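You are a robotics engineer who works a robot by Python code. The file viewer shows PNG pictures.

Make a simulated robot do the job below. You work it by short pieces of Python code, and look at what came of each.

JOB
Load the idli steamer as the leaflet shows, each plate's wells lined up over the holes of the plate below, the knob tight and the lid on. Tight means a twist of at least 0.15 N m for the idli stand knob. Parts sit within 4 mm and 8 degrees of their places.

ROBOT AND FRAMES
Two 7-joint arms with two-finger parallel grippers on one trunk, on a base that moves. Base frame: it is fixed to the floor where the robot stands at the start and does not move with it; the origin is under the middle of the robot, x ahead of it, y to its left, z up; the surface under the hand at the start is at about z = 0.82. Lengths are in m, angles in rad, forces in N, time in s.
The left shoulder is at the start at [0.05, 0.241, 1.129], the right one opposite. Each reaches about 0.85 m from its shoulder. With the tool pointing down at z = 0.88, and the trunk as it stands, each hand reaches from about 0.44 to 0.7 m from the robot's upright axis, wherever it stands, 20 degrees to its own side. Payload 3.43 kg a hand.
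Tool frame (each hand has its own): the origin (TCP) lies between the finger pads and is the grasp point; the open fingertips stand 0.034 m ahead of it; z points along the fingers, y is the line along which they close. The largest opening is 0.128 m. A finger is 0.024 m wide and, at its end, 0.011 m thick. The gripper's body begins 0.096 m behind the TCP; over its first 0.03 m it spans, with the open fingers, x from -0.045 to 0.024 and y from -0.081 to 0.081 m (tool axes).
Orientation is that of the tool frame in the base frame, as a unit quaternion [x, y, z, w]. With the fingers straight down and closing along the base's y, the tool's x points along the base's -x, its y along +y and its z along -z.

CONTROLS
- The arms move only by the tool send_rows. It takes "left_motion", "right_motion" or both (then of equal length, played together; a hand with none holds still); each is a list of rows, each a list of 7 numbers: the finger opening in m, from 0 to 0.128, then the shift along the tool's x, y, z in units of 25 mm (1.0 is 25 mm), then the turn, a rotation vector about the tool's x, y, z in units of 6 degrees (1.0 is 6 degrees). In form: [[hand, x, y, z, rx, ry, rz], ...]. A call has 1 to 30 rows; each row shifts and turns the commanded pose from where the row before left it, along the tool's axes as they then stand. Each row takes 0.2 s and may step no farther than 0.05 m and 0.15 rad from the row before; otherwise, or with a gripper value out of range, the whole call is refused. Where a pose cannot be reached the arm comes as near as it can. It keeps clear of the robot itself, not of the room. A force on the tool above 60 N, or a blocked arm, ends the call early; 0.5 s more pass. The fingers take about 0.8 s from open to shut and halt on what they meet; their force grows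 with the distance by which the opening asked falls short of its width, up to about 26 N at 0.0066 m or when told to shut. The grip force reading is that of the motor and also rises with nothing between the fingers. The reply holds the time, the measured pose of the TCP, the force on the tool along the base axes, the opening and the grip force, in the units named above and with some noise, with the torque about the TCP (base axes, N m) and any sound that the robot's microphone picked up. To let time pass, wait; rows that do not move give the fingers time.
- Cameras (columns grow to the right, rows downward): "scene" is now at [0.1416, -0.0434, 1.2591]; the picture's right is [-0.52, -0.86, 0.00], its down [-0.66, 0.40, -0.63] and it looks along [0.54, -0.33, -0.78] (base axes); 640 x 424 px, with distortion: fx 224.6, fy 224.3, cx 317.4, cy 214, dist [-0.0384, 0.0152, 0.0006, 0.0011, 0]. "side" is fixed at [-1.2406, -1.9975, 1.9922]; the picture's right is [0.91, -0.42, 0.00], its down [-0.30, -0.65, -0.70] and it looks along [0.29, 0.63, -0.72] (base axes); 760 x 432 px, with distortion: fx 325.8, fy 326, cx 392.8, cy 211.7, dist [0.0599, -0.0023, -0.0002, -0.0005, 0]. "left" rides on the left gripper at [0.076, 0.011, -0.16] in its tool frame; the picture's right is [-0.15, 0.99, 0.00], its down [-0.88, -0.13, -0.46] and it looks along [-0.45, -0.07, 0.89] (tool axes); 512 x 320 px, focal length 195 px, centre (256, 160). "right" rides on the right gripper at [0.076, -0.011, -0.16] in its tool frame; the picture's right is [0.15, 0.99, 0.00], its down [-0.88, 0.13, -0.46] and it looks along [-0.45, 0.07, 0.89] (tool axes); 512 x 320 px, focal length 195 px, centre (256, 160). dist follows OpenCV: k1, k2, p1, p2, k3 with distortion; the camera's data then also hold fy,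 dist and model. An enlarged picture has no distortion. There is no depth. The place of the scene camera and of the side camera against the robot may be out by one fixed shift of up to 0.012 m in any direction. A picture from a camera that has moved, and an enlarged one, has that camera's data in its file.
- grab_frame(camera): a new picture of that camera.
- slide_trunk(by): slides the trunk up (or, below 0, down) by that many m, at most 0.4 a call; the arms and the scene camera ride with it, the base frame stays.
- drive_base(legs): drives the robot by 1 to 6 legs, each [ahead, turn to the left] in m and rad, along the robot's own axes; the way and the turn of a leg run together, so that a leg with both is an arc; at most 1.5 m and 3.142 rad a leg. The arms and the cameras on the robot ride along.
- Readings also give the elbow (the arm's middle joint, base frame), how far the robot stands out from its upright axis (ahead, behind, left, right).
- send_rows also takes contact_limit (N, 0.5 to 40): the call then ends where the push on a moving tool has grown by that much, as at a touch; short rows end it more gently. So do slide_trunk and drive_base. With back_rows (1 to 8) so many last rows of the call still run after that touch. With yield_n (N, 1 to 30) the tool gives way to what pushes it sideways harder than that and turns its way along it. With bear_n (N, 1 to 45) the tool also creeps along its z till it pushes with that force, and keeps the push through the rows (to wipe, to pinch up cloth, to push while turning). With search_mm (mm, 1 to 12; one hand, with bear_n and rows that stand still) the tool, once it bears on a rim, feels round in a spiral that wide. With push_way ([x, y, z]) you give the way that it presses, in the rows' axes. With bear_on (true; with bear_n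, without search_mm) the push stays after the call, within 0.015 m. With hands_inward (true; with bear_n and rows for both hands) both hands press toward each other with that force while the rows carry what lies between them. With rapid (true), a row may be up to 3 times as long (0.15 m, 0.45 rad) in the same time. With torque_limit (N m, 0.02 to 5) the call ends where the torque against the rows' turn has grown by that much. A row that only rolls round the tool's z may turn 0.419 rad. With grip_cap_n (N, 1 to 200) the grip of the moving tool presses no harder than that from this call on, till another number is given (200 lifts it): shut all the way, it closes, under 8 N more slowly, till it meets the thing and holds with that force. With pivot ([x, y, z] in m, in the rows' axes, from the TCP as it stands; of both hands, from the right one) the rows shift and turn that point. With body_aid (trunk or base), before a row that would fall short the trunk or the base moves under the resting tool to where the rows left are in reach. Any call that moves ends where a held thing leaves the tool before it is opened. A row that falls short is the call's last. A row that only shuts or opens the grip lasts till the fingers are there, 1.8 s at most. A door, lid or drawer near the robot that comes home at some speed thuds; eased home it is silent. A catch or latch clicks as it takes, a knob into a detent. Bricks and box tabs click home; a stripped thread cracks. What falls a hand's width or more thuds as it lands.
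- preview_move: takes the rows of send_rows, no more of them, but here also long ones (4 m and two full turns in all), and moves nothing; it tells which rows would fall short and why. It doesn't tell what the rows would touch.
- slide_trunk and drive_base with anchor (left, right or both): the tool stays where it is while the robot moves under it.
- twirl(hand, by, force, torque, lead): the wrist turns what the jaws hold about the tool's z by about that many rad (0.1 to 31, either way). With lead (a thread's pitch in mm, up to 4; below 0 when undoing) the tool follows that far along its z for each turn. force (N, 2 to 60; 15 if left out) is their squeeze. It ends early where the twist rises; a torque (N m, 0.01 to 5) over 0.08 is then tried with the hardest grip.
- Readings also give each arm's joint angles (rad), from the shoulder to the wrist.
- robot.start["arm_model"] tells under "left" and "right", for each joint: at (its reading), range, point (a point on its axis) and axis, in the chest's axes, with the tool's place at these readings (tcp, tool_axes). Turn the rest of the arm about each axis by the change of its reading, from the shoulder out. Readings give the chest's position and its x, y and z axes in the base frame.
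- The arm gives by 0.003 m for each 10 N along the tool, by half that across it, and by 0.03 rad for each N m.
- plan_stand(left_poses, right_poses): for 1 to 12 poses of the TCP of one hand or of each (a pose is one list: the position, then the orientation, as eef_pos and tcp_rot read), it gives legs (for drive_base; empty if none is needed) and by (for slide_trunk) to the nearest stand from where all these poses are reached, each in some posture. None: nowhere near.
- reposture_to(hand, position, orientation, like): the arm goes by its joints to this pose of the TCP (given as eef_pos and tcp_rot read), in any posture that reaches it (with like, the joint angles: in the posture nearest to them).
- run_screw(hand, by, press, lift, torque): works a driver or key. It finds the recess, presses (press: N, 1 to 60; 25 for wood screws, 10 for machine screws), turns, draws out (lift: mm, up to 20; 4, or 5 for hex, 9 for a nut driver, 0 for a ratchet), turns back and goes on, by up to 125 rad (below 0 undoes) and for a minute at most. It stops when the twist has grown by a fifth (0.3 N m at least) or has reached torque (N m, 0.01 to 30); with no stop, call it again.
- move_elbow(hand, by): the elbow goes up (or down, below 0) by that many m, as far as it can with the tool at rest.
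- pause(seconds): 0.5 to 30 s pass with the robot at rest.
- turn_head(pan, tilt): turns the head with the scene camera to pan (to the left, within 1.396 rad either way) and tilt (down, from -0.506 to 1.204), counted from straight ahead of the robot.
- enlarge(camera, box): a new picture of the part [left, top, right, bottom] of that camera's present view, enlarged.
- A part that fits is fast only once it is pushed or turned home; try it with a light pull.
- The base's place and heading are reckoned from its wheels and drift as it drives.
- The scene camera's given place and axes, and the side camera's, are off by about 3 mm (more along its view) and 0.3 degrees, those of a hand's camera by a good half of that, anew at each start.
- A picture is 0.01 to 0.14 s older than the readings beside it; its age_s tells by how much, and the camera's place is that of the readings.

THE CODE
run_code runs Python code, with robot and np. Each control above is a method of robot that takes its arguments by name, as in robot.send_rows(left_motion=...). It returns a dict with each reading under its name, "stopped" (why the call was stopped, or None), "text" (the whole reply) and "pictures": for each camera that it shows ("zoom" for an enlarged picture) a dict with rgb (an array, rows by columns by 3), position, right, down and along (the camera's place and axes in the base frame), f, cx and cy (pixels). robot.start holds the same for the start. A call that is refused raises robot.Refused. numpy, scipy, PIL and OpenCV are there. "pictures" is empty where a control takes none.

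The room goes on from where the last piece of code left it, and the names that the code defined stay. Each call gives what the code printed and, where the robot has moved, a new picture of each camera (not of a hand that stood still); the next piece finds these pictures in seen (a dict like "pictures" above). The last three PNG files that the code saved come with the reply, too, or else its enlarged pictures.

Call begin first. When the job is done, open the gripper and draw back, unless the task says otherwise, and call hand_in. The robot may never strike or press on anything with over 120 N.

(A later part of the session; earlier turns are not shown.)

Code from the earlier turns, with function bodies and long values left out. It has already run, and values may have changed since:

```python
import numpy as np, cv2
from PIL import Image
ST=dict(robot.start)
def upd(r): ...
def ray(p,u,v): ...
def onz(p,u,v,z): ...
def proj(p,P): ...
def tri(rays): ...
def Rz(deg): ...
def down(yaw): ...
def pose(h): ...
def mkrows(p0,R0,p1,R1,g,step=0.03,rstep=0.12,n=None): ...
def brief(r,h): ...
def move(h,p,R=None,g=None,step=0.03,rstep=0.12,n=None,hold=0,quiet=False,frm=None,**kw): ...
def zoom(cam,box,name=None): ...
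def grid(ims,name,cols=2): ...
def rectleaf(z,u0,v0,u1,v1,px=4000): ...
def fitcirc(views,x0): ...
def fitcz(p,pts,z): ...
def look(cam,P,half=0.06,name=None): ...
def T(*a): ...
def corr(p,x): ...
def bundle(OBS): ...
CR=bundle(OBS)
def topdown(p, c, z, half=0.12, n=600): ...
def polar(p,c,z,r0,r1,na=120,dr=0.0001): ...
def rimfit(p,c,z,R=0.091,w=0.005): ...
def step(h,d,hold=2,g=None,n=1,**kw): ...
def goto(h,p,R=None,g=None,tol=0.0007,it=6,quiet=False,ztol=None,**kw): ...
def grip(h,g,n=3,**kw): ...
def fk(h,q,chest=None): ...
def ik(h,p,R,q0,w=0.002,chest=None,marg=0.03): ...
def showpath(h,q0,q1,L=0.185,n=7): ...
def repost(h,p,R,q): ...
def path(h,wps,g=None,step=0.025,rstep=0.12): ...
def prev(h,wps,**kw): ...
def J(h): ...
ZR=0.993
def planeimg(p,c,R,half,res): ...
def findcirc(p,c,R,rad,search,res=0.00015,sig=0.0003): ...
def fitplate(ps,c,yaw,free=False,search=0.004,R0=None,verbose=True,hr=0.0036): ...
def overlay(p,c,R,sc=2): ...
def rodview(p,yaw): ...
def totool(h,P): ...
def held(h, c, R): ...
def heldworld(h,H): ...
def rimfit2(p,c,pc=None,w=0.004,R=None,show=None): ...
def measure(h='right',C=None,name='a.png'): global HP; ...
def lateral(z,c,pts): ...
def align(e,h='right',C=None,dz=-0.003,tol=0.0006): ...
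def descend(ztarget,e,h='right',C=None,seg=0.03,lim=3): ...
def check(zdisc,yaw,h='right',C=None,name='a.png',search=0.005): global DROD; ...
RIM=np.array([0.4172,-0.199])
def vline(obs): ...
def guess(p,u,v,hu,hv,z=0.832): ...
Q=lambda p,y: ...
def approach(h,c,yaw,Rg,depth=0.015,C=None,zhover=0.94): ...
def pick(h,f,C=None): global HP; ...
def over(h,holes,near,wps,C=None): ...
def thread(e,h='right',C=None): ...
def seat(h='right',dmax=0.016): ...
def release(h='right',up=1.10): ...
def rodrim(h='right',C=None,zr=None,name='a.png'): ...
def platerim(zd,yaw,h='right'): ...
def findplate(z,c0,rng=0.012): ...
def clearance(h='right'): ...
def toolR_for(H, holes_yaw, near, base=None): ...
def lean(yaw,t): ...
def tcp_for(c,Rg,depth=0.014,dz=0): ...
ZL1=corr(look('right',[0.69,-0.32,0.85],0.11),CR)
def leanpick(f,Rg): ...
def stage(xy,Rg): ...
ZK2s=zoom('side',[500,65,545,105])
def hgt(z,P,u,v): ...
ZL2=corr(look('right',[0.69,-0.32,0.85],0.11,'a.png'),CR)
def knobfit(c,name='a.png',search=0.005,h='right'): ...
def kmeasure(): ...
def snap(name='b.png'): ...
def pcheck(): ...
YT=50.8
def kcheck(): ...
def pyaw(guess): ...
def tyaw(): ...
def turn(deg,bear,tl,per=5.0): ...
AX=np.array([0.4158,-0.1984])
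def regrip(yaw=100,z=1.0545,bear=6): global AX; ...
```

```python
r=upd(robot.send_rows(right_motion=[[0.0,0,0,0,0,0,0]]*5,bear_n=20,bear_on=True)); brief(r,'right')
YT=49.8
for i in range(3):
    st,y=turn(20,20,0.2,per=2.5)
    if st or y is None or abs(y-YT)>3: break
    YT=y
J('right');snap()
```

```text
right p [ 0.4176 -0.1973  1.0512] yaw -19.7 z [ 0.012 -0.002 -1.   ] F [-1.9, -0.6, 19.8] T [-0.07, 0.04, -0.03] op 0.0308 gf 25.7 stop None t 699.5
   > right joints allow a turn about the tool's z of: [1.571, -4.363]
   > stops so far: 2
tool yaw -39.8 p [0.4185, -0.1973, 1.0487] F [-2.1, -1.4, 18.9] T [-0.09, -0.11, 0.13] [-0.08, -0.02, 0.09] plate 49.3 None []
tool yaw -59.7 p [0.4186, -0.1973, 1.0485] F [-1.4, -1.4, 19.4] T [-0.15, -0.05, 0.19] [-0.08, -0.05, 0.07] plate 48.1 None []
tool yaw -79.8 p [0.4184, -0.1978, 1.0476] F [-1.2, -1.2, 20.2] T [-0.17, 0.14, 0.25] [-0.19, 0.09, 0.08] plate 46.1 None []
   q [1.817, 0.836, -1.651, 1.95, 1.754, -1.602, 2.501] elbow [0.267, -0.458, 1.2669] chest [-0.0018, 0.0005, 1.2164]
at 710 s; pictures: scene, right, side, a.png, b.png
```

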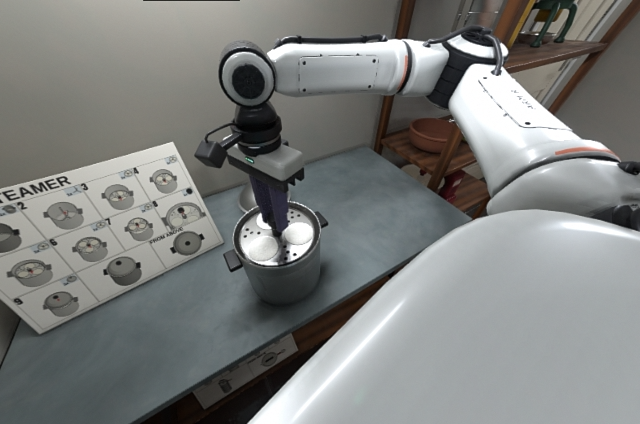

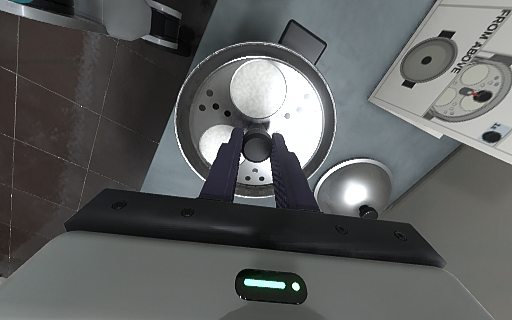

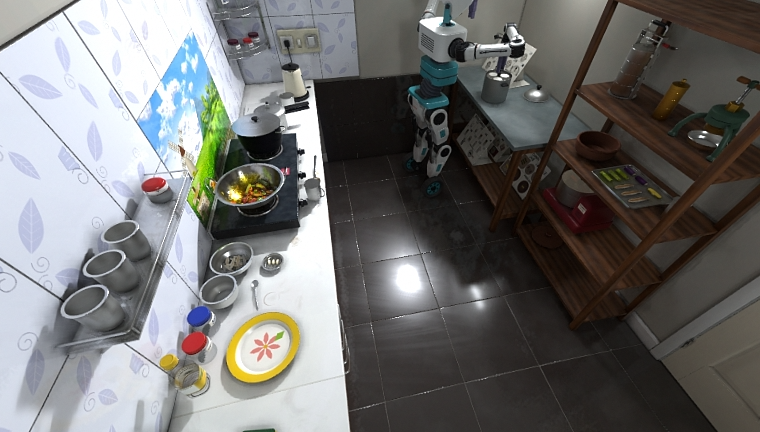

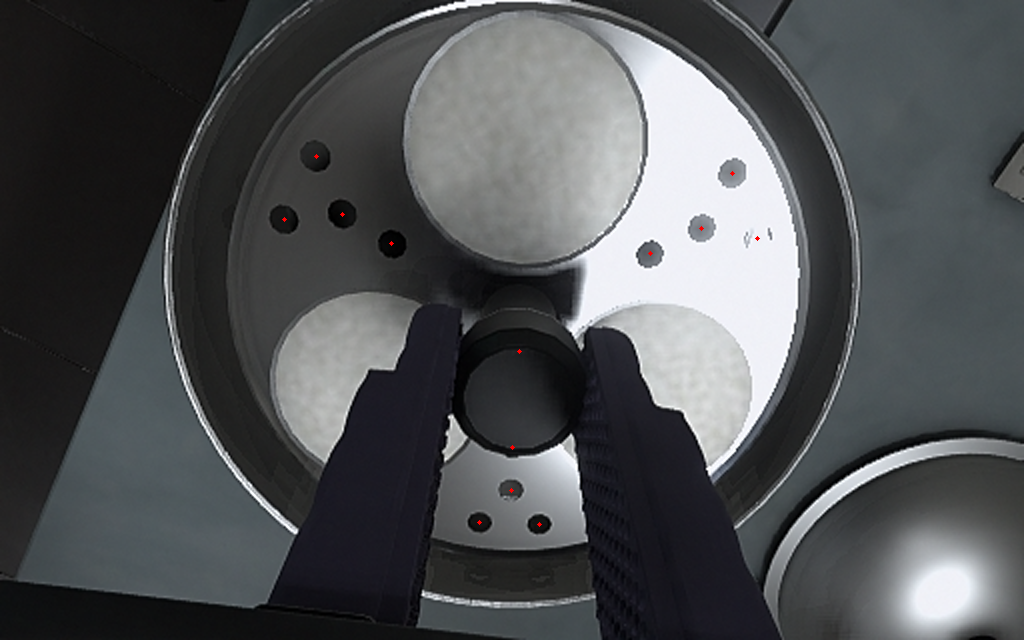

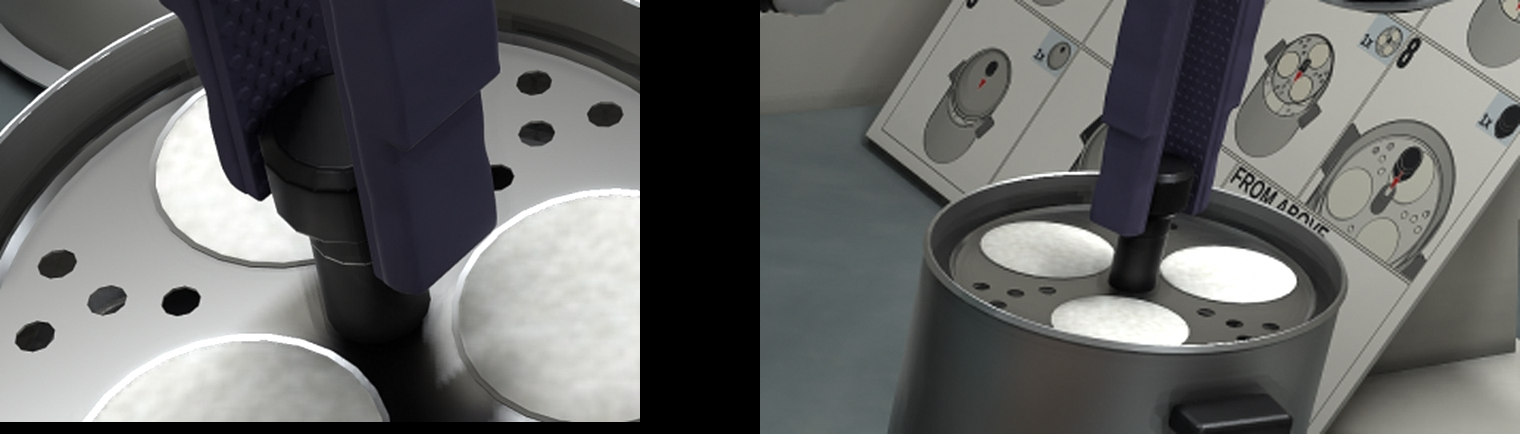

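```python
r=upd(robot.send_rows(right_motion=[[0.0,0,0,0,0,0,0]]*5,bear_n=2)); brief(r,'right')
grip('right',0.055,3)
p=pose('right')[0]; r=move('right',[p[0],p[1],1.11],step=0.015,g=0.055)
r=move('right',[0.417,-0.198,1.11],down(-10),g=0.128,hold=3,rstep=0.14)
YT=46.1; f,c=pcheck()
a=corr(look('right',[RIM[0],RIM[1],ZR],0.125),CR)
Image.fromarray(topdown(a,c,0.965,0.14,700)).save('b.png'); Image.fromarray(a['rgb']).save('c.png'); AH=a
```

```text
right p [ 0.4184 -0.1979  1.0476] yaw -79.9 z [ 0.006  0.    -1.   ] F [0.7, 3.0, 3.0] T [-0.1, -0.13, 0.05] op 0.0292 gf 25.5 stop None t 711.6
   > right joints allow a turn about the tool's z of: [0.524, -5.411]
   > stops so far: 2
right p [ 0.4184 -0.1978  1.0478] yaw -79.9 z [ 0.006  0.    -1.   ] F [-0.4, -0.6, 1.0] T [0.01, 0.02, 0.0] op 0.055 gf 0.1 stop None t 713.2
   > right joints allow a turn about the tool's z of: [0.524, -5.411]
   > stops so far: 2
right p [ 0.421  -0.1984  1.1059] yaw -79.9 z [ 0.002 -0.007 -1.   ] F [0.5, -0.5, -0.2] T [0.01, 0.0, 0.02] op 0.055 gf 0.0 stop None t 715.2
   > right joints allow a turn about the tool's z of: [0.524, -5.411]
   > stops so far: 2
right p [ 0.4157 -0.198   1.112 ] yaw -10.0 z [ 0.     0.002 -1.   ] F [0.3, 0.3, -0.4] T [-0.01, 0.01, 0.03] op 0.1279 gf 0.0 stop None t 717.7
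   > right joints allow a turn about the tool's z of: [1.745, -4.189]
   > stops so far: 2
plate c [ 0.4195 -0.1995  0.9805] holes yaw 46.0 n [0. 0. 1.] inl 11 / 11 med 0.11 mm
plate-rim [1.82 0.19] 228 240
at 718 s; pictures: scene, right, side, a.png, b.png, c.png
```

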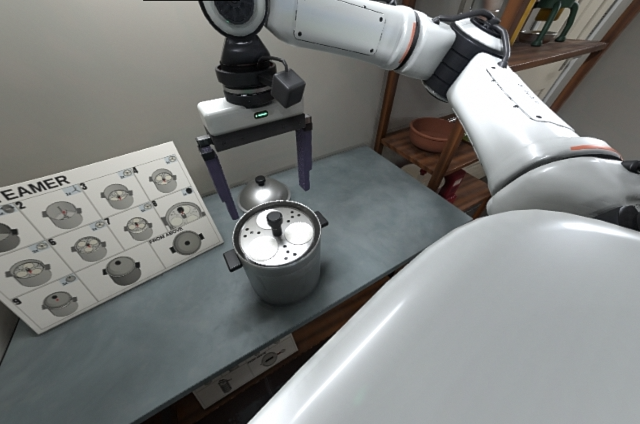

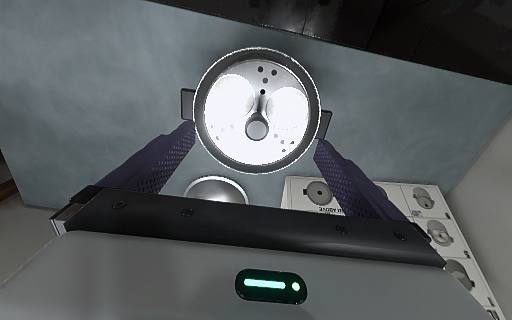

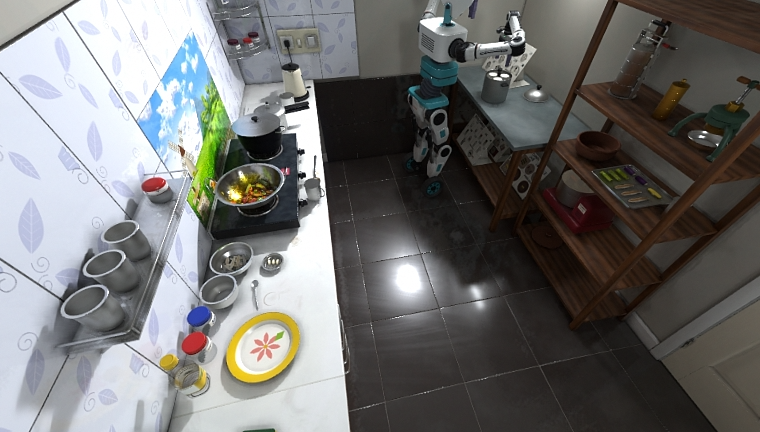

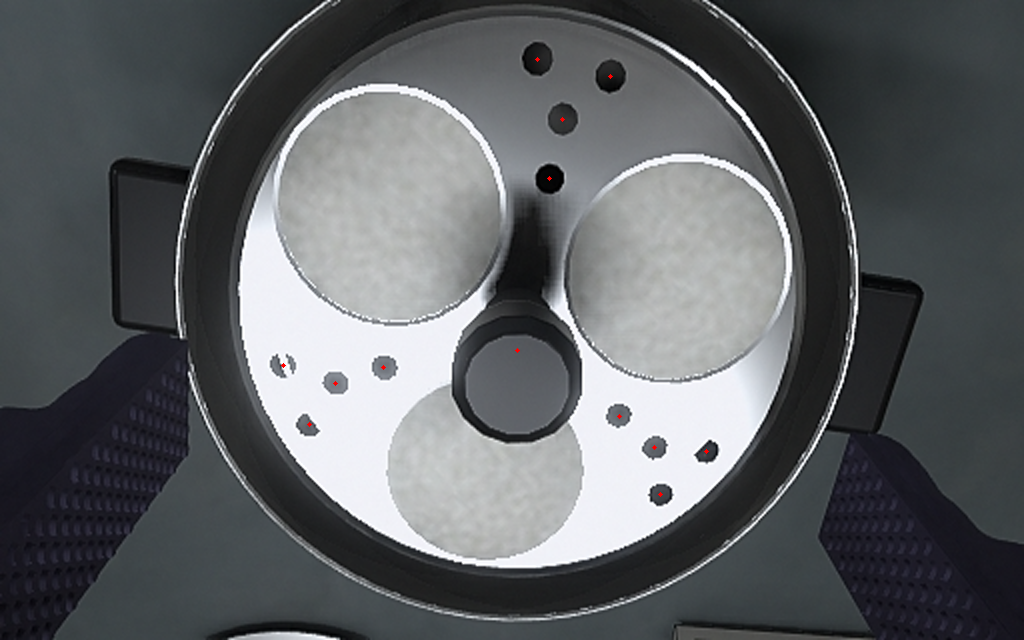

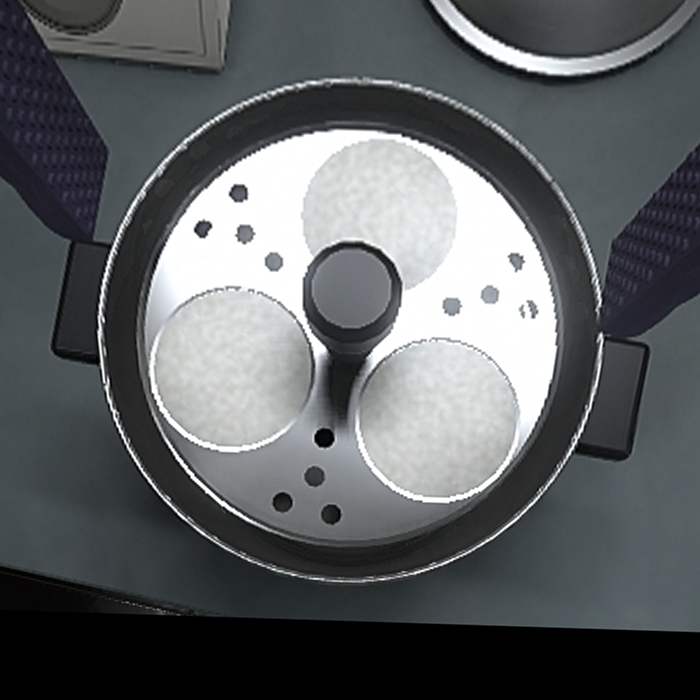

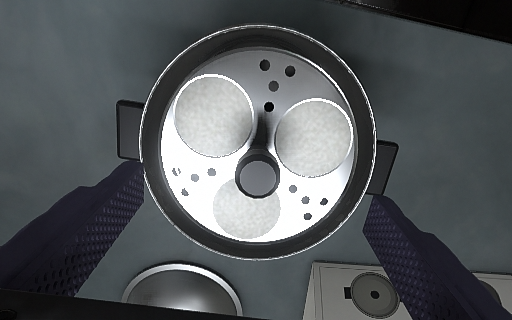

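```python
PC=f[0].copy()
def gapview(az,D,name=None):
    u=np.array([np.cos(np.radians(az)),np.sin(np.radians(az))]); R_=down(az-180)
    cam=np.r_[RIM+D*u,1.26]; tp=cam-R_.apply([0.076,-0.011,-0.16])
    r=move('right',tp,R_,step=0.025,rstep=0.14,hold=3,quiet=True)
    if r['stopped']: print(r['stopped'])
    b=corr(look('right',[RIM[0],RIM[1],0.981],0.09),CR); f=fitplate(b,PC,46,free='z',search=0.005)
    z=corr(look('right',np.r_[RIM+0.07*u,0.95],0.022),CR)
    return z,f,u
def gapimg(z,f,az,zz):
    im,aa,rr=polar(z,f[0],zz,0.055,0.085,na=3600,dr=0.00012)
    i0=int(az*10); seg=im[np.arange(i0-250,i0+250)%3600].transpose(1,0,2).astype(float)
    seg=np.clip(seg/max(40,np.percentile(seg,60)*1.8),0,1)**0.8*255; seg=np.ascontiguousarray(seg.astype(np.uint8))
    for d in range(-20,21,5): cv2.line(seg,(250+10*d,0),(250+10*d,12),(255,0,0),1); cv2.putText(seg,str(az+d),(238+10*d,25),0,0.35,(255,0,0))
    return seg
G=[gapview(230,0.19),gapview(230,0.15)]
grid([G[0][0],G[1][0],gapimg(G[0][0],G[0][1],230,0.9503),gapimg(G[1][0],G[1][1],230,0.9503)],'a.png')
```

```text
plate c [ 0.4204 -0.1965  0.9809] holes yaw 46.0 n [0. 0. 1.] inl 8 / 8 med 0.03 mm
plate c [ 0.4202 -0.1978  0.9795] holes yaw 46.1 n [0. 0. 1.] inl 10 / 10 med 0.15 mm
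at 721 s; pictures: scene, right, side, a.png
```

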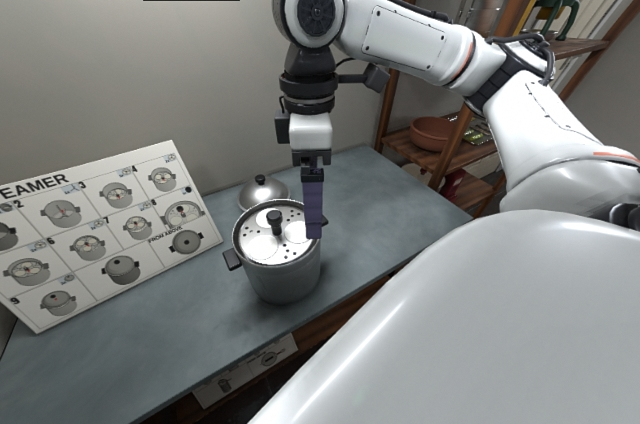

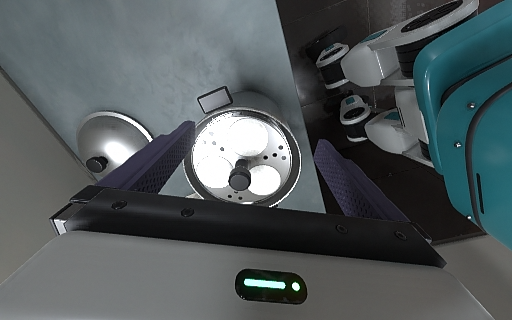

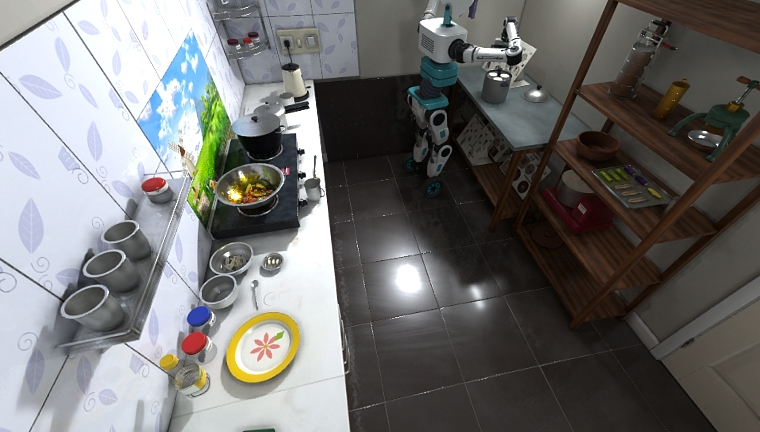

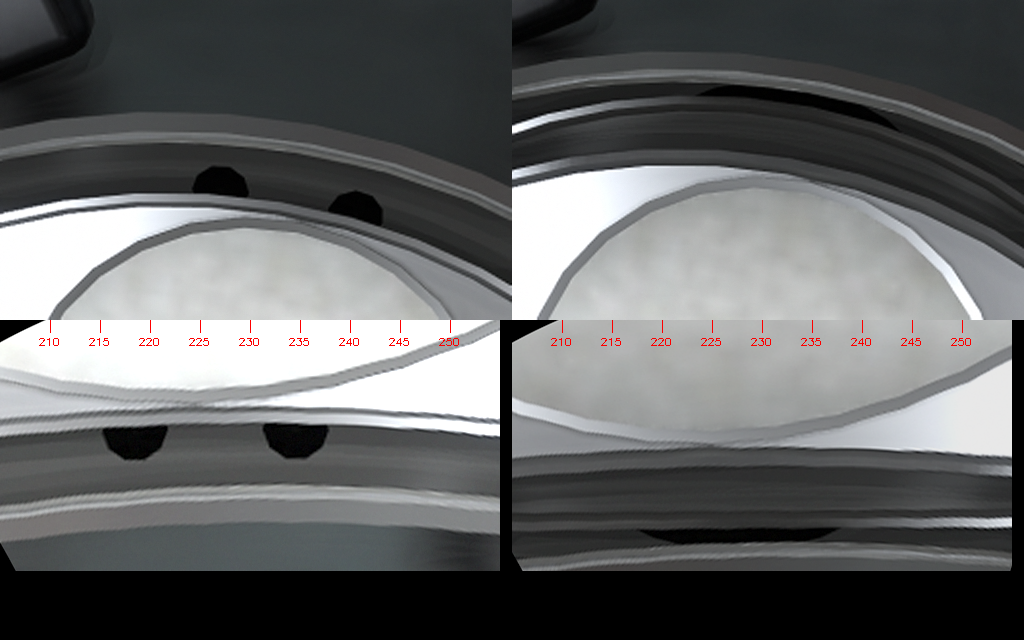

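```python
r=move('right',[0.4185,-0.1982,1.10],down(22),g=0.052,rstep=0.14,hold=1)
r=goto('right',[0.4185,-0.1982,1.050],down(22),step=0.008,contact_limit=4,ztol=0.0015)
YT=46; f,c=pcheck(); print(totool('right',f[0]))
grip('right',0.036,2); grip('right',0.0,4)
f,c=pcheck(); z0=f[0][2]
step('right',[0,0,0.008],n=4,hold=3); upd(robot.pause(seconds=0.6)); print(ST['right_eef_pos'],ST['right_ft_force'])
def hang():
    global YT
    b=corr(look('right',[RIM[0],RIM[1],0.985],0.09),CR); f=fitplate(b,np.r_[RIM,0.985],YT,free='z',search=0.006)
    a=corr(look('right',[RIM[0],RIM[1],ZR],0.115),CR); c,n,m=rimfit2(a,RIM); YT=f[2]
    d=f[0][:2]-c; print('  off',(d*1000).round(2),ST['right_eef_pos'],ST['right_ft_force']); return d
d=hang()
if ST['right_ft_force'][2]<-9:
    p,R_=pose('right')
    move('right',p+[-0.7*d[0],-0.7*d[1],0],Rz(50.0-YT)*R_,n=6,hold=3,quiet=True); YT=50; d=hang()
    for i in range(3):
        if np.linalg.norm(d)<0.0006: break
        step('right',[-0.7*d[0],-0.7*d[1],0],hold=3); d=hang()
    for i in range(12):
        step('right',[0,0,-0.0013]); upd(robot.pause(seconds=0.5)); print(ST['right_eef_pos'],ST['right_ft_force'])
        if ST['right_ft_force'][2]>-2: break
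    grip('right',0.036,3); grip('right',0.055,2)
    p=pose('right')[0]; r=move('right',[p[0],p[1],1.11],step=0.015,hold=1); grip('right',0.12,3)
    f,c=pcheck()
snap()
```

```text
right p [ 0.416  -0.1994  1.1027] yaw 21.6 z [ 0.006 -0.001 -1.   ] F [0.1, 0.6, -0.3] T [0.02, 0.0, 0.02] op 0.0518 gf 0.0 stop None t 722.5
   > right joints allow a turn about the tool's z of: [2.269, -3.665]
   > stops so far: 2
right p [ 0.4166 -0.1972  1.0509] yaw 22.3 z [-0.004  0.001 -1.   ] F [-0.3, -0.7, -0.1] T [-0.02, -0.02, 0.0] op 0.0518 gf 0.1 stop None t 729.9
   > right joints allow a turn about the tool's z of: [2.269, -3.665]
   > stops so far: 2
   elbow [0.2703, -0.4562, 1.2455] err [-1.9  1.   0.9]
plate c [ 0.4193 -0.1981  0.9804] holes yaw 46.0 n [0. 0. 1.] inl 9 / 9 med 0.06 mm
plate-rim [1.81 0.49] 189 202
[-0.0024193  -0.00204014  0.07044123]
right p [ 0.4164 -0.1973  1.0509] yaw 22.3 z [-0.006  0.001 -1.   ] F [-0.2, 0.2, -0.2] T [-0.01, 0.0, 0.04] op 0.0357 gf 0.0 stop None t 730.7
   > right joints allow a turn about the tool's z of: [2.269, -3.665]
   > stops so far: 2
right p [ 0.4165 -0.1975  1.051 ] yaw 22.3 z [-0.004  0.001 -1.   ] F [0.4, -0.6, 0.3] T [-0.03, -0.02, 0.02] op 0.0304 gf 26.2 stop None t 732.1
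   > right joints allow a turn about the tool's z of: [2.269, -3.665]
   > stops so far: 2
plate c [ 0.4193 -0.198   0.9805] holes yaw 46.0 n [0. 0. 1.] inl 8 / 8 med 0.14 mm
plate-rim [1.74 0.52] 192 201
[0.4189, -0.1968, 1.0534] [0.1, 0.1, -11.7]
plate c [ 0.4206 -0.1958  0.9825] holes yaw 46.1 n [0. 0. 1.] inl 8 / 8 med 0.10 mm
  off [2.88 1.94] [0.4189, -0.1968, 1.0534] [0.1, 0.1, -11.7]
plate c [ 0.4182 -0.1997  0.9839] holes yaw 49.6 n [0. 0. 1.] inl 9 / 9 med 0.07 mm
  off [ 0.06 -1.44] [0.4159, -0.2, 1.0536] [0.5, 0.5, -12.0]
plate c [ 0.4175 -0.1998  0.9835] holes yaw 49.7 n [0. 0. 1.] inl 9 / 9 med 0.16 mm
  off [-0.49 -0.61] [0.4146, -0.1996, 1.0528] [-0.3, -0.6, -11.3]
plate c [ 0.4175 -0.1998  0.9836] holes yaw 49.7 n [0. 0. 1.] inl 8 / 8 med 0.06 mm
  off [-0.49 -0.66] [0.4147, -0.1996, 1.0527] [0.2, -0.4, -10.8]
plate c [ 0.4184 -0.1986  0.9832] holes yaw 49.7 n [0. 0. 1.] inl 8 / 8 med 0.10 mm
  off [ 0.75 -0.14] [0.4158, -0.1985, 1.0539] [-1.0, -0.4, -11.9]
[0.4151, -0.1999, 1.0532] [-0.3, -0.3, -12.1]
[0.4175, -0.1986, 1.0525] [0.3, 0.7, -11.5]
[0.4166, -0.1983, 1.0512] [-0.6, 0.7, -12.0]
[0.4164, -0.198, 1.0511] [0.6, -1.2, -6.4]
[0.4162, -0.1978, 1.051] [0.9, -1.5, -3.2]
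[0.4174, -0.1987, 1.05] [2.2, -2.6, -0.7]
right p [ 0.4137 -0.198   1.0491] yaw 25.9 z [ 0.002  0.    -1.   ] F [0.3, 0.1, 0.3] T [-0.02, 0.02, -0.02] op 0.0356 gf 0.0 stop None t 747.2
   > right joints allow a turn about the tool's z of: [2.269, -3.665]
   > stops so far: 2
right p [ 0.4137 -0.198   1.049 ] yaw 25.9 z [ 0.002  0.    -1.   ] F [-0.6, -1.0, 0.1] T [0.0, 0.02, 0.0] op 0.0556 gf 0.0 stop None t 748.2
   > right joints allow a turn about the tool's z of: [2.269, -3.665]
   > stops so far: 2
right p [ 0.415  -0.1977  1.1097] yaw 25.9 z [ 0.004 -0.001 -1.   ] F [-0.5, -1.4, 0.2] T [-0.02, -0.02, -0.01] op 0.0556 gf 0.1 stop None t 749.6
   > right joints allow a turn about the tool's z of: [2.443, -3.665]
   > stops so far: 2
right p [ 0.4151 -0.1978  1.1096] yaw 25.9 z [ 0.004 -0.001 -1.   ] F [-0.5, -0.3, 0.0] T [-0.02, 0.0, 0.01] op 0.1197 gf 0.0 stop None t 751.2
   > right joints allow a turn about the tool's z of: [2.443, -3.665]
   > stops so far: 2
plate c [ 0.4197 -0.1987  0.9803] holes yaw 49.7 n [0. 0. 1.] inl 11 / 11 med 0.04 mm
plate-rim [ 2.   -0.17] 222 229
at 751 s; pictures: scene, right, side, a.png, b.png
```

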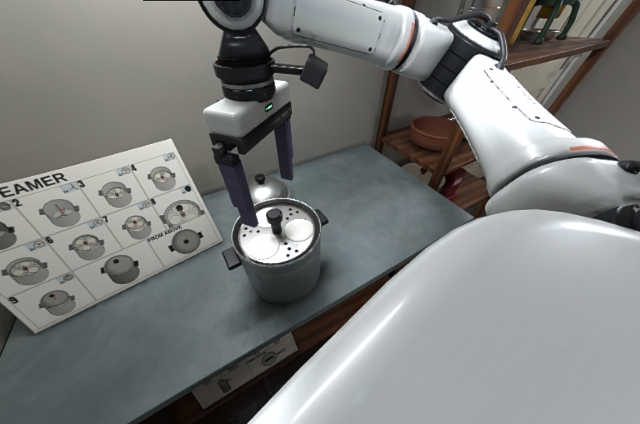

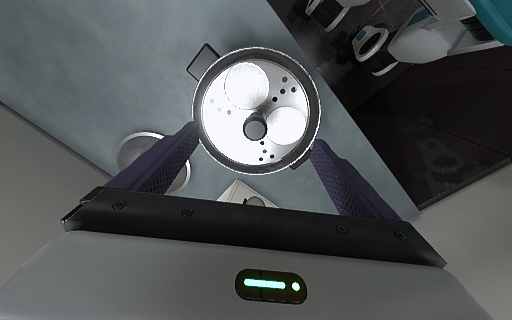

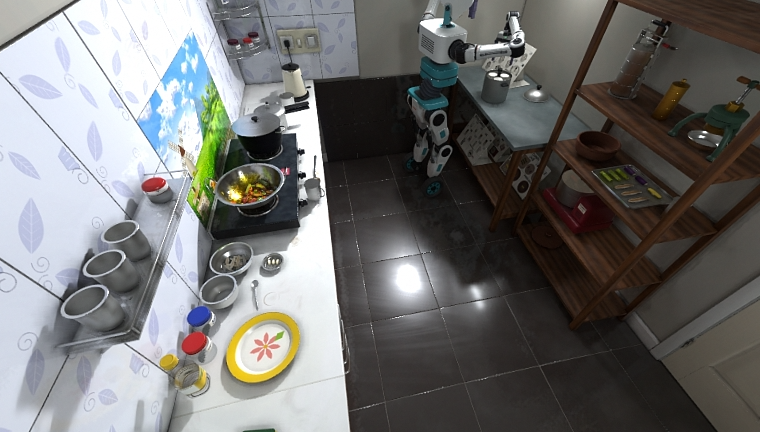

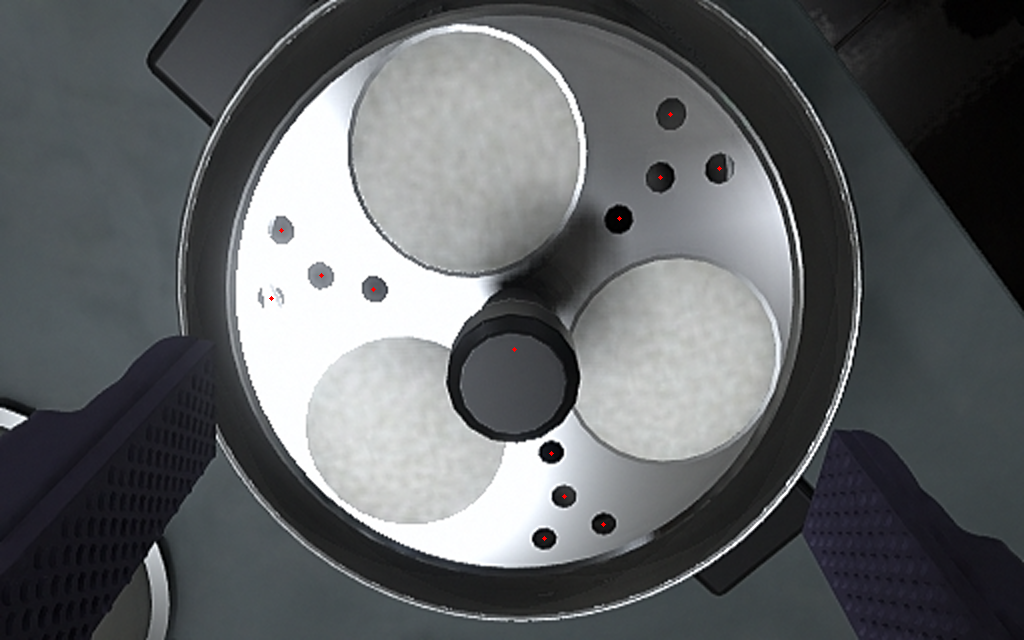

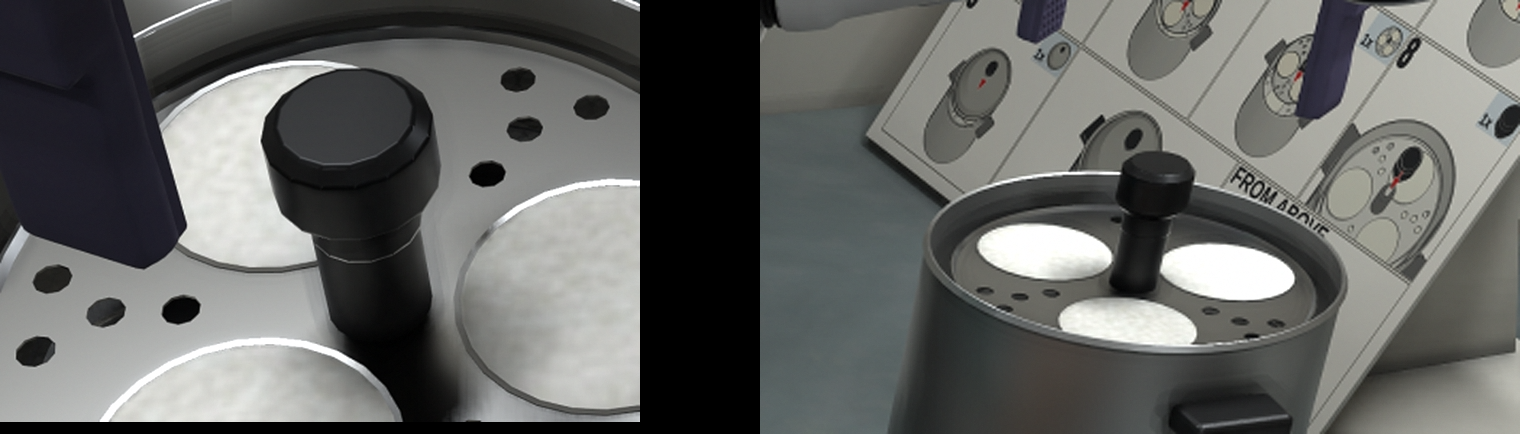

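```python
r=move('right',[0.4185,-0.1985,1.09],down(22),g=0.052,hold=1)
r=goto('right',[0.4185,-0.1985,1.050],down(22),step=0.008,contact_limit=4,ztol=0.0015,tol=0.001)
grip('right',0.036,2); grip('right',0.0,4)
for k in range(3):
    d=hang(); p0=pose('right')[0]
    if np.linalg.norm(d)<0.0009: break
    step('right',[0,0,0.007],n=3,hold=2)
    tgt=np.r_[p0[:2]-d,p0[2]+0.002]
    goto('right',tgt,tol=0.0006,ztol=0.0012,it=5,quiet=True); print('err',(pose('right')[0]-tgt)*1000)
    step('right',[0,0,-0.005],n=3,hold=2); upd(robot.pause(seconds=0.5)); print(ST['right_eef_pos'],ST['right_ft_force'])
    for i in range(6):
        if ST['right_ft_force'][2]>-2.5: break
        step('right',[0,0,-0.001]); upd(robot.pause(seconds=0.5)); print(ST['right_eef_pos'],ST['right_ft_force'])
grip('right',0.036,3); grip('right',0.055,2)
p=pose('right')[0]; r=move('right',[p[0],p[1],1.11],step=0.015,hold=1); grip('right',0.12,3)
f,c=pcheck()
```

```text
right p [ 0.4187 -0.1975  1.092 ] yaw 22.3 z [-0.007  0.005 -1.   ] F [-0.2, -0.5, -1.0] T [0.02, -0.03, 0.02] op 0.0525 gf 0.1 stop None t 752.3
   > right joints allow a turn about the tool's z of: [2.269, -3.665]
   > stops so far: 2
right p [ 0.4184 -0.199   1.0499] yaw 22.3 z [ 0.    -0.002 -1.   ] F [-0.2, -0.3, 0.6] T [0.03, -0.03, 0.0] op 0.0525 gf 0.1 stop None t 756.1
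   > right joints allow a turn about the tool's z of: [2.269, -3.665]
   > stops so far: 2
   elbow [0.2671, -0.4559, 1.2471] err [-0.1 -0.5 -0.1]
right p [ 0.4182 -0.1991  1.0508] yaw 22.3 z [ 0.    -0.002 -1.   ] F [-1.2, -0.5, 0.5] T [0.0, 0.02, -0.03] op 0.0363 gf 0.0 stop None t 757.1
   > right joints allow a turn about the tool's z of: [2.269, -3.665]
   > stops so far: 2
right p [ 0.4173 -0.1991  1.0509] yaw 22.4 z [ 0.  0. -1.] F [-0.8, 2.3, 0.1] T [0.05, 0.04, 0.02] op 0.03 gf 26.0 stop None t 758.5
   > right joints allow a turn about the tool's z of: [2.269, -3.665]
   > stops so far: 2
plate c [ 0.4201 -0.1994  0.9811] holes yaw 49.7 n [0. 0. 1.] inl 8 / 8 med 0.17 mm
  off [ 2.38 -0.7 ] [0.4173, -0.1991, 1.0509] [-0.8, 2.3, 0.1]
err [ 0.68321523 -0.10146324  1.        ]
[0.4138, -0.1975, 1.0499] [0.9, 0.8, -5.6]
[0.4137, -0.1974, 1.0498] [0.9, 2.1, -1.5]
plate c [ 0.4166 -0.1967  0.9801] holes yaw 49.9 n [0. 0. 1.] inl 8 / 8 med 0.13 mm
  off [-1.37  1.09] [0.4137, -0.1974, 1.0498] [0.9, 2.1, -1.5]
err [-0.27104578  0.08811412 -0.4       ]
[0.4147, -0.1977, 1.0502] [2.5, 2.6, 2.2]
plate c [ 0.4173 -0.1968  0.9802] holes yaw 50.1 n [0. 0. 1.] inl 8 / 8 med 0.19 mm
  off [-0.67  1.07] [0.4147, -0.1977, 1.0502] [2.5, 2.6, 2.2]
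err [0.22870551 0.06937842 0.3       ]
[0.4157, -0.1982, 1.0499] [4.4, 0.4, 0.7]
right p [ 0.4128 -0.1982  1.0517] yaw 22.3 z [-0.002 -0.002 -1.   ] F [0.4, 0.9, 0.4] T [0.0, 0.0, 0.02] op 0.0361 gf 0.0 stop None t 779.6
   > right joints allow a turn about the tool's z of: [2.269, -3.665]
   > stops so far: 2
right p [ 0.4129 -0.1982  1.0516] yaw 22.3 z [-0.002 -0.002 -1.   ] F [-0.6, -0.7, 0.2] T [0.0, 0.01, 0.01] op 0.0549 gf 0.1 stop None t 780.6
   > right joints allow a turn about the tool's z of: [2.269, -3.665]
   > stops so far: 2
right p [ 0.4149 -0.1989  1.1093] yaw 22.3 z [-0.004 -0.001 -1.   ] F [0.3, 0.2, -0.2] T [0.03, 0.0, -0.01] op 0.0549 gf 0.0 stop None t 781.8
   > right joints allow a turn about the tool's z of: [2.269, -3.665]
   > stops so far: 2
right p [ 0.4149 -0.1992  1.109 ] yaw 22.1 z [-0.002  0.002 -1.   ] F [0.4, 0.3, 0.5] T [-0.01, 0.0, -0.03] op 0.1199 gf 0.1 stop None t 783.2
   > right joints allow a turn about the tool's z of: [2.269, -3.665]
   > stops so far: 2
plate c [ 0.4182 -0.1978  0.9804] holes yaw 50.5 n [0. 0. 1.] inl 11 / 11 med 0.03 mm
plate-rim [ 0.93 -0.18] 195 230
at 783 s; pictures: scene, right, side, a.png
```

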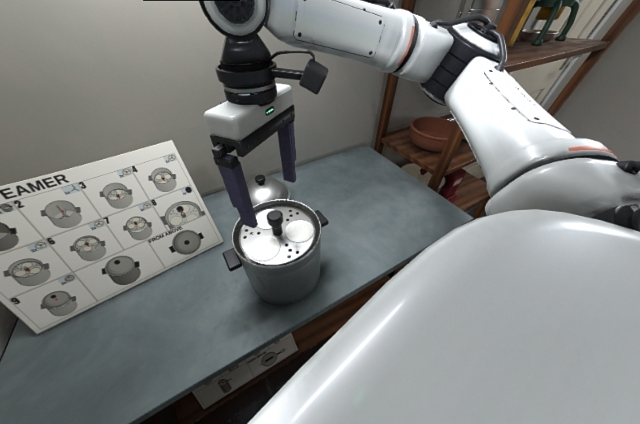

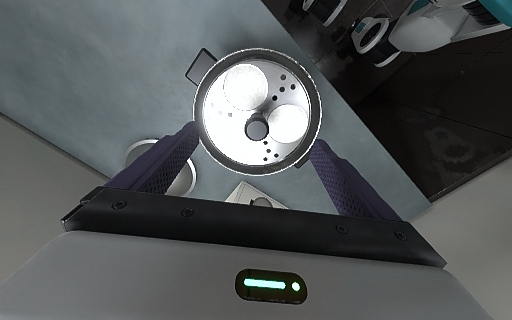

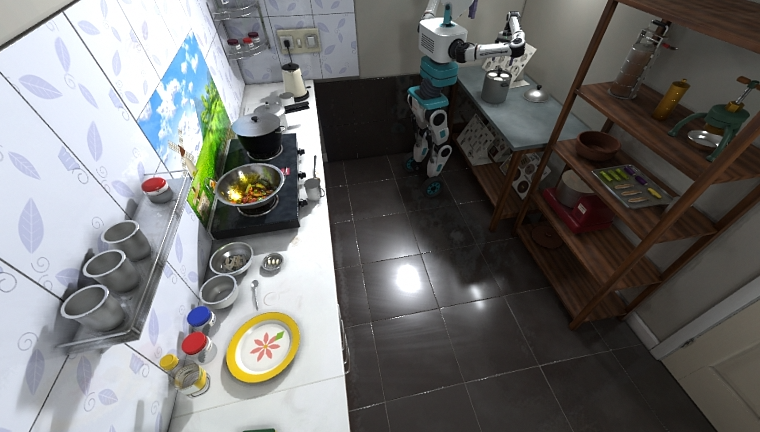

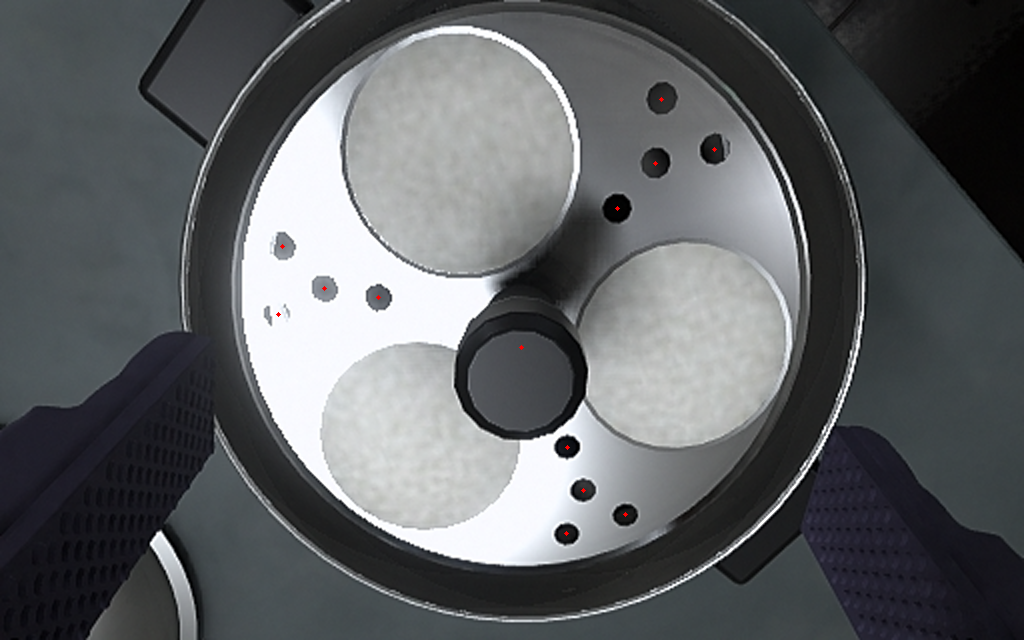

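```python
r=move('right',[0.4175,-0.1985,1.09],down(22),g=0.052,hold=1,quiet=True)
r=goto('right',[0.4175,-0.1985,1.053],down(22),step=0.008,contact_limit=4,ztol=0.0015,tol=0.0008)
grip('right',0.036,2); grip('right',0.0,4)
r=upd(robot.send_rows(right_motion=[[0.0,0,0,0,0,0,0]]*5,bear_n=16,bear_on=True)); brief(r,'right')
YT=50.5; y0=tyaw()
st,y=turn(12,16,0.2,per=2.0); print('hand turned',y0-tyaw())
r=upd(robot.send_rows(right_motion=[[0.0,0,0,0,0,0,0]]*5,bear_n=2)); brief(r,'right')
grip('right',0.036,3); grip('right',0.055,2)
p=pose('right')[0]; r=move('right',[p[0],p[1],1.11],step=0.015,hold=1); grip('right',0.12,3)
YT=y; f,c=pcheck()
```

```text
right p [ 0.4168 -0.1983  1.0527] yaw 22.1 z [ 0.  0. -1.] F [-0.2, -0.1, 0.3] T [0.02, 0.01, -0.01] op 0.0524 gf 0.1 stop None t 786.4
   > right joints allow a turn about the tool's z of: [2.269, -3.665]
   > stops so far: 2
   elbow [0.2676, -0.4543, 1.2528] err [-0.7  0.2 -0.3]
right p [ 0.4167 -0.1984  1.0529] yaw 22.0 z [ 0.    -0.002 -1.   ] F [-0.1, 0.0, 1.1] T [-0.02, 0.0, 0.0] op 0.0363 gf 0.0 stop None t 787.2
   > right joints allow a turn about the tool's z of: [2.269, -3.665]
   > stops so far: 2
right p [ 0.4166 -0.1981  1.0529] yaw 22.0 z [ 0.    -0.002 -1.   ] F [-1.0, 1.8, 0.4] T [0.04, -0.02, -0.03] op 0.0297 gf 25.9 stop None t 788.6
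   > right joints allow a turn about the tool's z of: [2.269, -3.665]
   > stops so far: 2
right p [ 0.4165 -0.198   1.0527] yaw 21.7 z [ 0.006 -0.001 -1.   ] F [-1.5, -1.0, 16.2] T [-0.04, 0.01, -0.02] op 0.0297 gf 25.3 stop None t 789.8
   > right joints allow a turn about the tool's z of: [2.269, -3.665]
   > stops so far: 2
tool yaw 16.3 p [0.4172, -0.1975, 1.0513] F [-1.4, 0.4, 2.5] T [0.04, 0.04, -0.07] [0.05, -0.06, -0.05] plate 51.1 stopped in row 5 (right hand): the torque grew by the amount asked; the commanded pose is now the measured one []
hand turned 5.351145982949053
right p [ 0.4173 -0.1973  1.0514] yaw 16.3 z [ 0.006  0.001 -1.   ] F [-2.0, -1.6, 2.3] T [0.04, 0.02, -0.04] op 0.0291 gf 26.0 stop None t 792.9
   > right joints allow a turn about the tool's z of: [2.094, -3.84]
   > stops so far: 2
right p [ 0.418  -0.1975  1.0504] yaw 16.3 z [ 0.004 -0.001 -1.   ] F [0.6, 0.5, 0.1] T [0.04, 0.0, 0.0] op 0.036 gf 0.0 stop None t 794.1
   > right joints allow a turn about the tool's z of: [2.094, -3.84]
   > stops so far: 2
right p [ 0.418  -0.1975  1.0504] yaw 16.3 z [ 0.004 -0.001 -1.   ] F [0.2, 0.2, -0.2] T [-0.01, 0.01, 0.03] op 0.055 gf 0.1 stop None t 795.1
   > right joints allow a turn about the tool's z of: [2.094, -3.84]
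   > stops so far: 2
right p [ 0.4162 -0.1996  1.1103] yaw 16.3 z [ 0.006  0.001 -1.   ] F [0.7, -0.1, 0.6] T [-0.01, 0.0, 0.03] op 0.055 gf 0.1 stop None t 796.3
   > right joints allow a turn about the tool's z of: [2.269, -3.84]
   > stops so far: 2
right p [ 0.4163 -0.1998  1.1103] yaw 16.3 z [ 0.006  0.001 -1.   ] F [-0.5, -0.6, 0.2] T [0.02, 0.04, 0.0] op 0.12 gf 0.1 stop None t 797.6
   > right joints allow a turn about the tool's z of: [2.269, -3.84]
   > stops so far: 2
plate c [ 0.4198 -0.2011  0.9799] holes yaw 51.1 n [0. 0. 1.] inl 11 / 11 med 0.10 mm
plate-rim [ 1.21 -0.51] 228 233
at 798 s; pictures: scene, right, side, a.png
```

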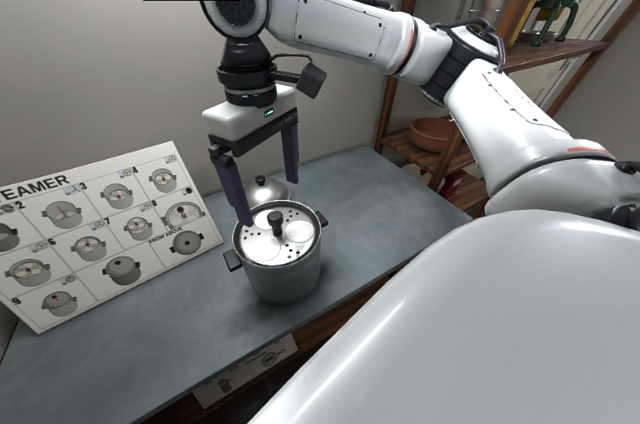

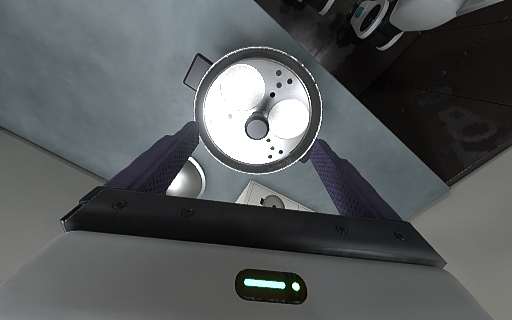

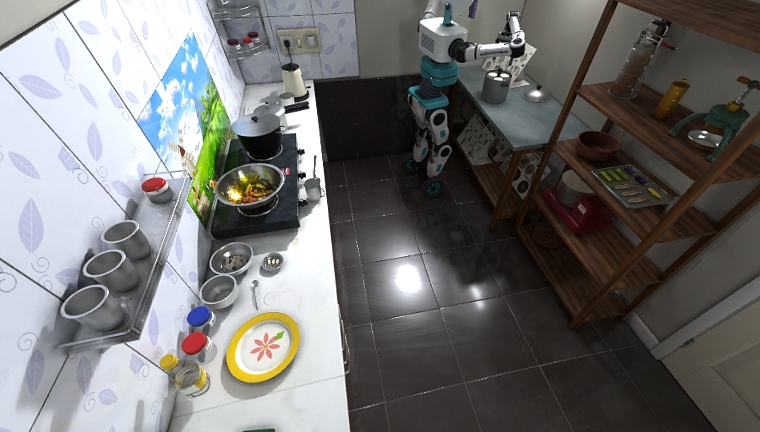

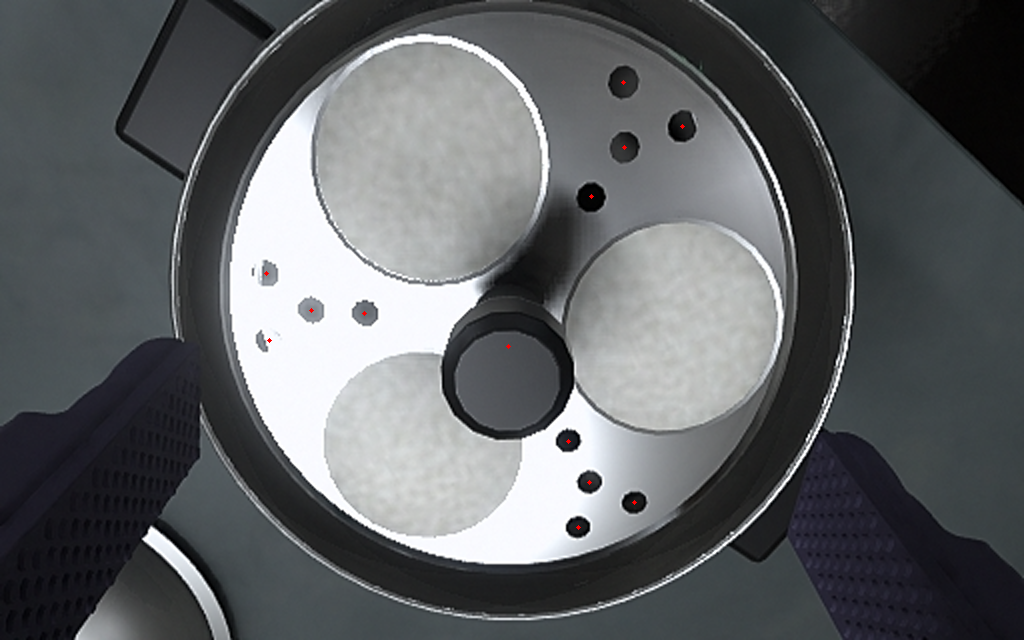

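```python
LK=T((ZL1,283,233),(ZL2,191,203))
print(hgt(ZK2s,LK,560,225),hgt(ZK2s,LK,556,246),hgt(ZK2s,LK,551,264))
dd=np.dot(LK-ZL2['position'],ZL2['along']);print('head dia',62*dd/ZL2['f'])
v1=(ZL1,[(128,117),(175,77),(230,51),(295,40),(350,53),(380,78),(390,110),(384,145)])
v2=(ZL2,[(124,110),(140,65),(180,32),(225,24),(290,40),(345,80),(375,130),(382,160)])
print(fitcirc([v1,v2],[0.69,-0.32,0.83,0.095]))
for z in (0.825,0.83,0.835): print(z,fitcz(*v1,z),fitcz(*v2,z))
```

```text
[ 0.7062 -0.3247  0.9053] [0.0008 0.0008]
[ 0.7035 -0.3215  0.9086] [ 0.7046 -0.3228  0.8944] [ 0.7049 -0.3232  0.8819]
head dia 0.03546066967120629
(array([ 0.7091, -0.323 ,  0.8268,  0.0953]), np.float64(0.00077))
0.825 (array([ 0.7134, -0.3236]), np.float64(0.0977)) (array([ 0.709 , -0.3235]), np.float64(0.0952))
0.83 (array([ 0.7086, -0.3254]), np.float64(0.0961)) (array([ 0.7061, -0.3224]), np.float64(0.0936))
0.835 (array([ 0.7037, -0.3272]), np.float64(0.0946)) (array([ 0.7032, -0.3213]), np.float64(0.0919))
at 798 s; pictures: none, as the robot has not moved
```

```python
LK=np.array([0.7065,-0.3238,0.906]); RL=lean(-8,18)
def ltcp(c,dz=0): return np.array([c[0],c[1],0.8915+dz])+0.002*np.array([0.99,-0.14,0])-RL.apply([0,0,0.034])
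wp=[([0.55,-0.29,1.10],lean(0,8)),(ltcp(LK,0.08),RL),(ltcp(LK),RL),(ltcp(LK,0.10),RL),([0.58,-0.28,1.11],RL),([0.407,-0.197,1.12],RL),([0.407,-0.197,1.08],RL)]
if prev('right',wp):
    r=move('right',*wp[0],g=0.07,step=0.02);J('right')
    r=move('right',*wp[1],step=0.02,hold=3);J('right');clearance()
    ZL3=corr(look('right',LK-[0,0,0.04],0.11),CR); ZL3k=corr(look('right',LK,0.035),CR)
    grid([ZL3,ZL3k],'a.png'); zoom('side',[515,70,560,110],'b.png')
```

```text
preview 26 every row is in reach
right p [ 0.5502 -0.2873  1.1002] yaw 0.1 z [ 0.138  0.002 -0.99 ] F [0.4, -0.6, 0.4] T [-0.03, -0.01, 0.0] op 0.0698 gf 0.0 stop None t 799.8
   > right joints allow a turn about the tool's z of: [2.269, -3.491]
   > stops so far: 2
   q [1.759, 0.801, -1.478, 1.44, 1.587, -1.702, 0.639] elbow [0.2773, -0.4486, 1.2593] chest [0.0004, 0.0014, 1.2163]
right p [ 0.7029 -0.3222  1.0039] yaw -7.7 z [ 0.308 -0.047 -0.95 ] F [-0.8, -0.1, 1.1] T [0.0, -0.01, 0.01] op 0.0698 gf 0.0 stop None t 802.5
   > right joints allow a turn about the tool's z of: [2.618, -3.316]
   > stops so far: 2
   q [1.571, 0.473, -1.478, 0.723, 1.377, -1.34, 0.394] elbow [0.3352, -0.3645, 1.2112] chest [-0.0016, 0.0001, 1.2093]
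   arm axis to pot/rod 0.231
at 803 s; pictures: scene, right, side, a.png, b.png
```

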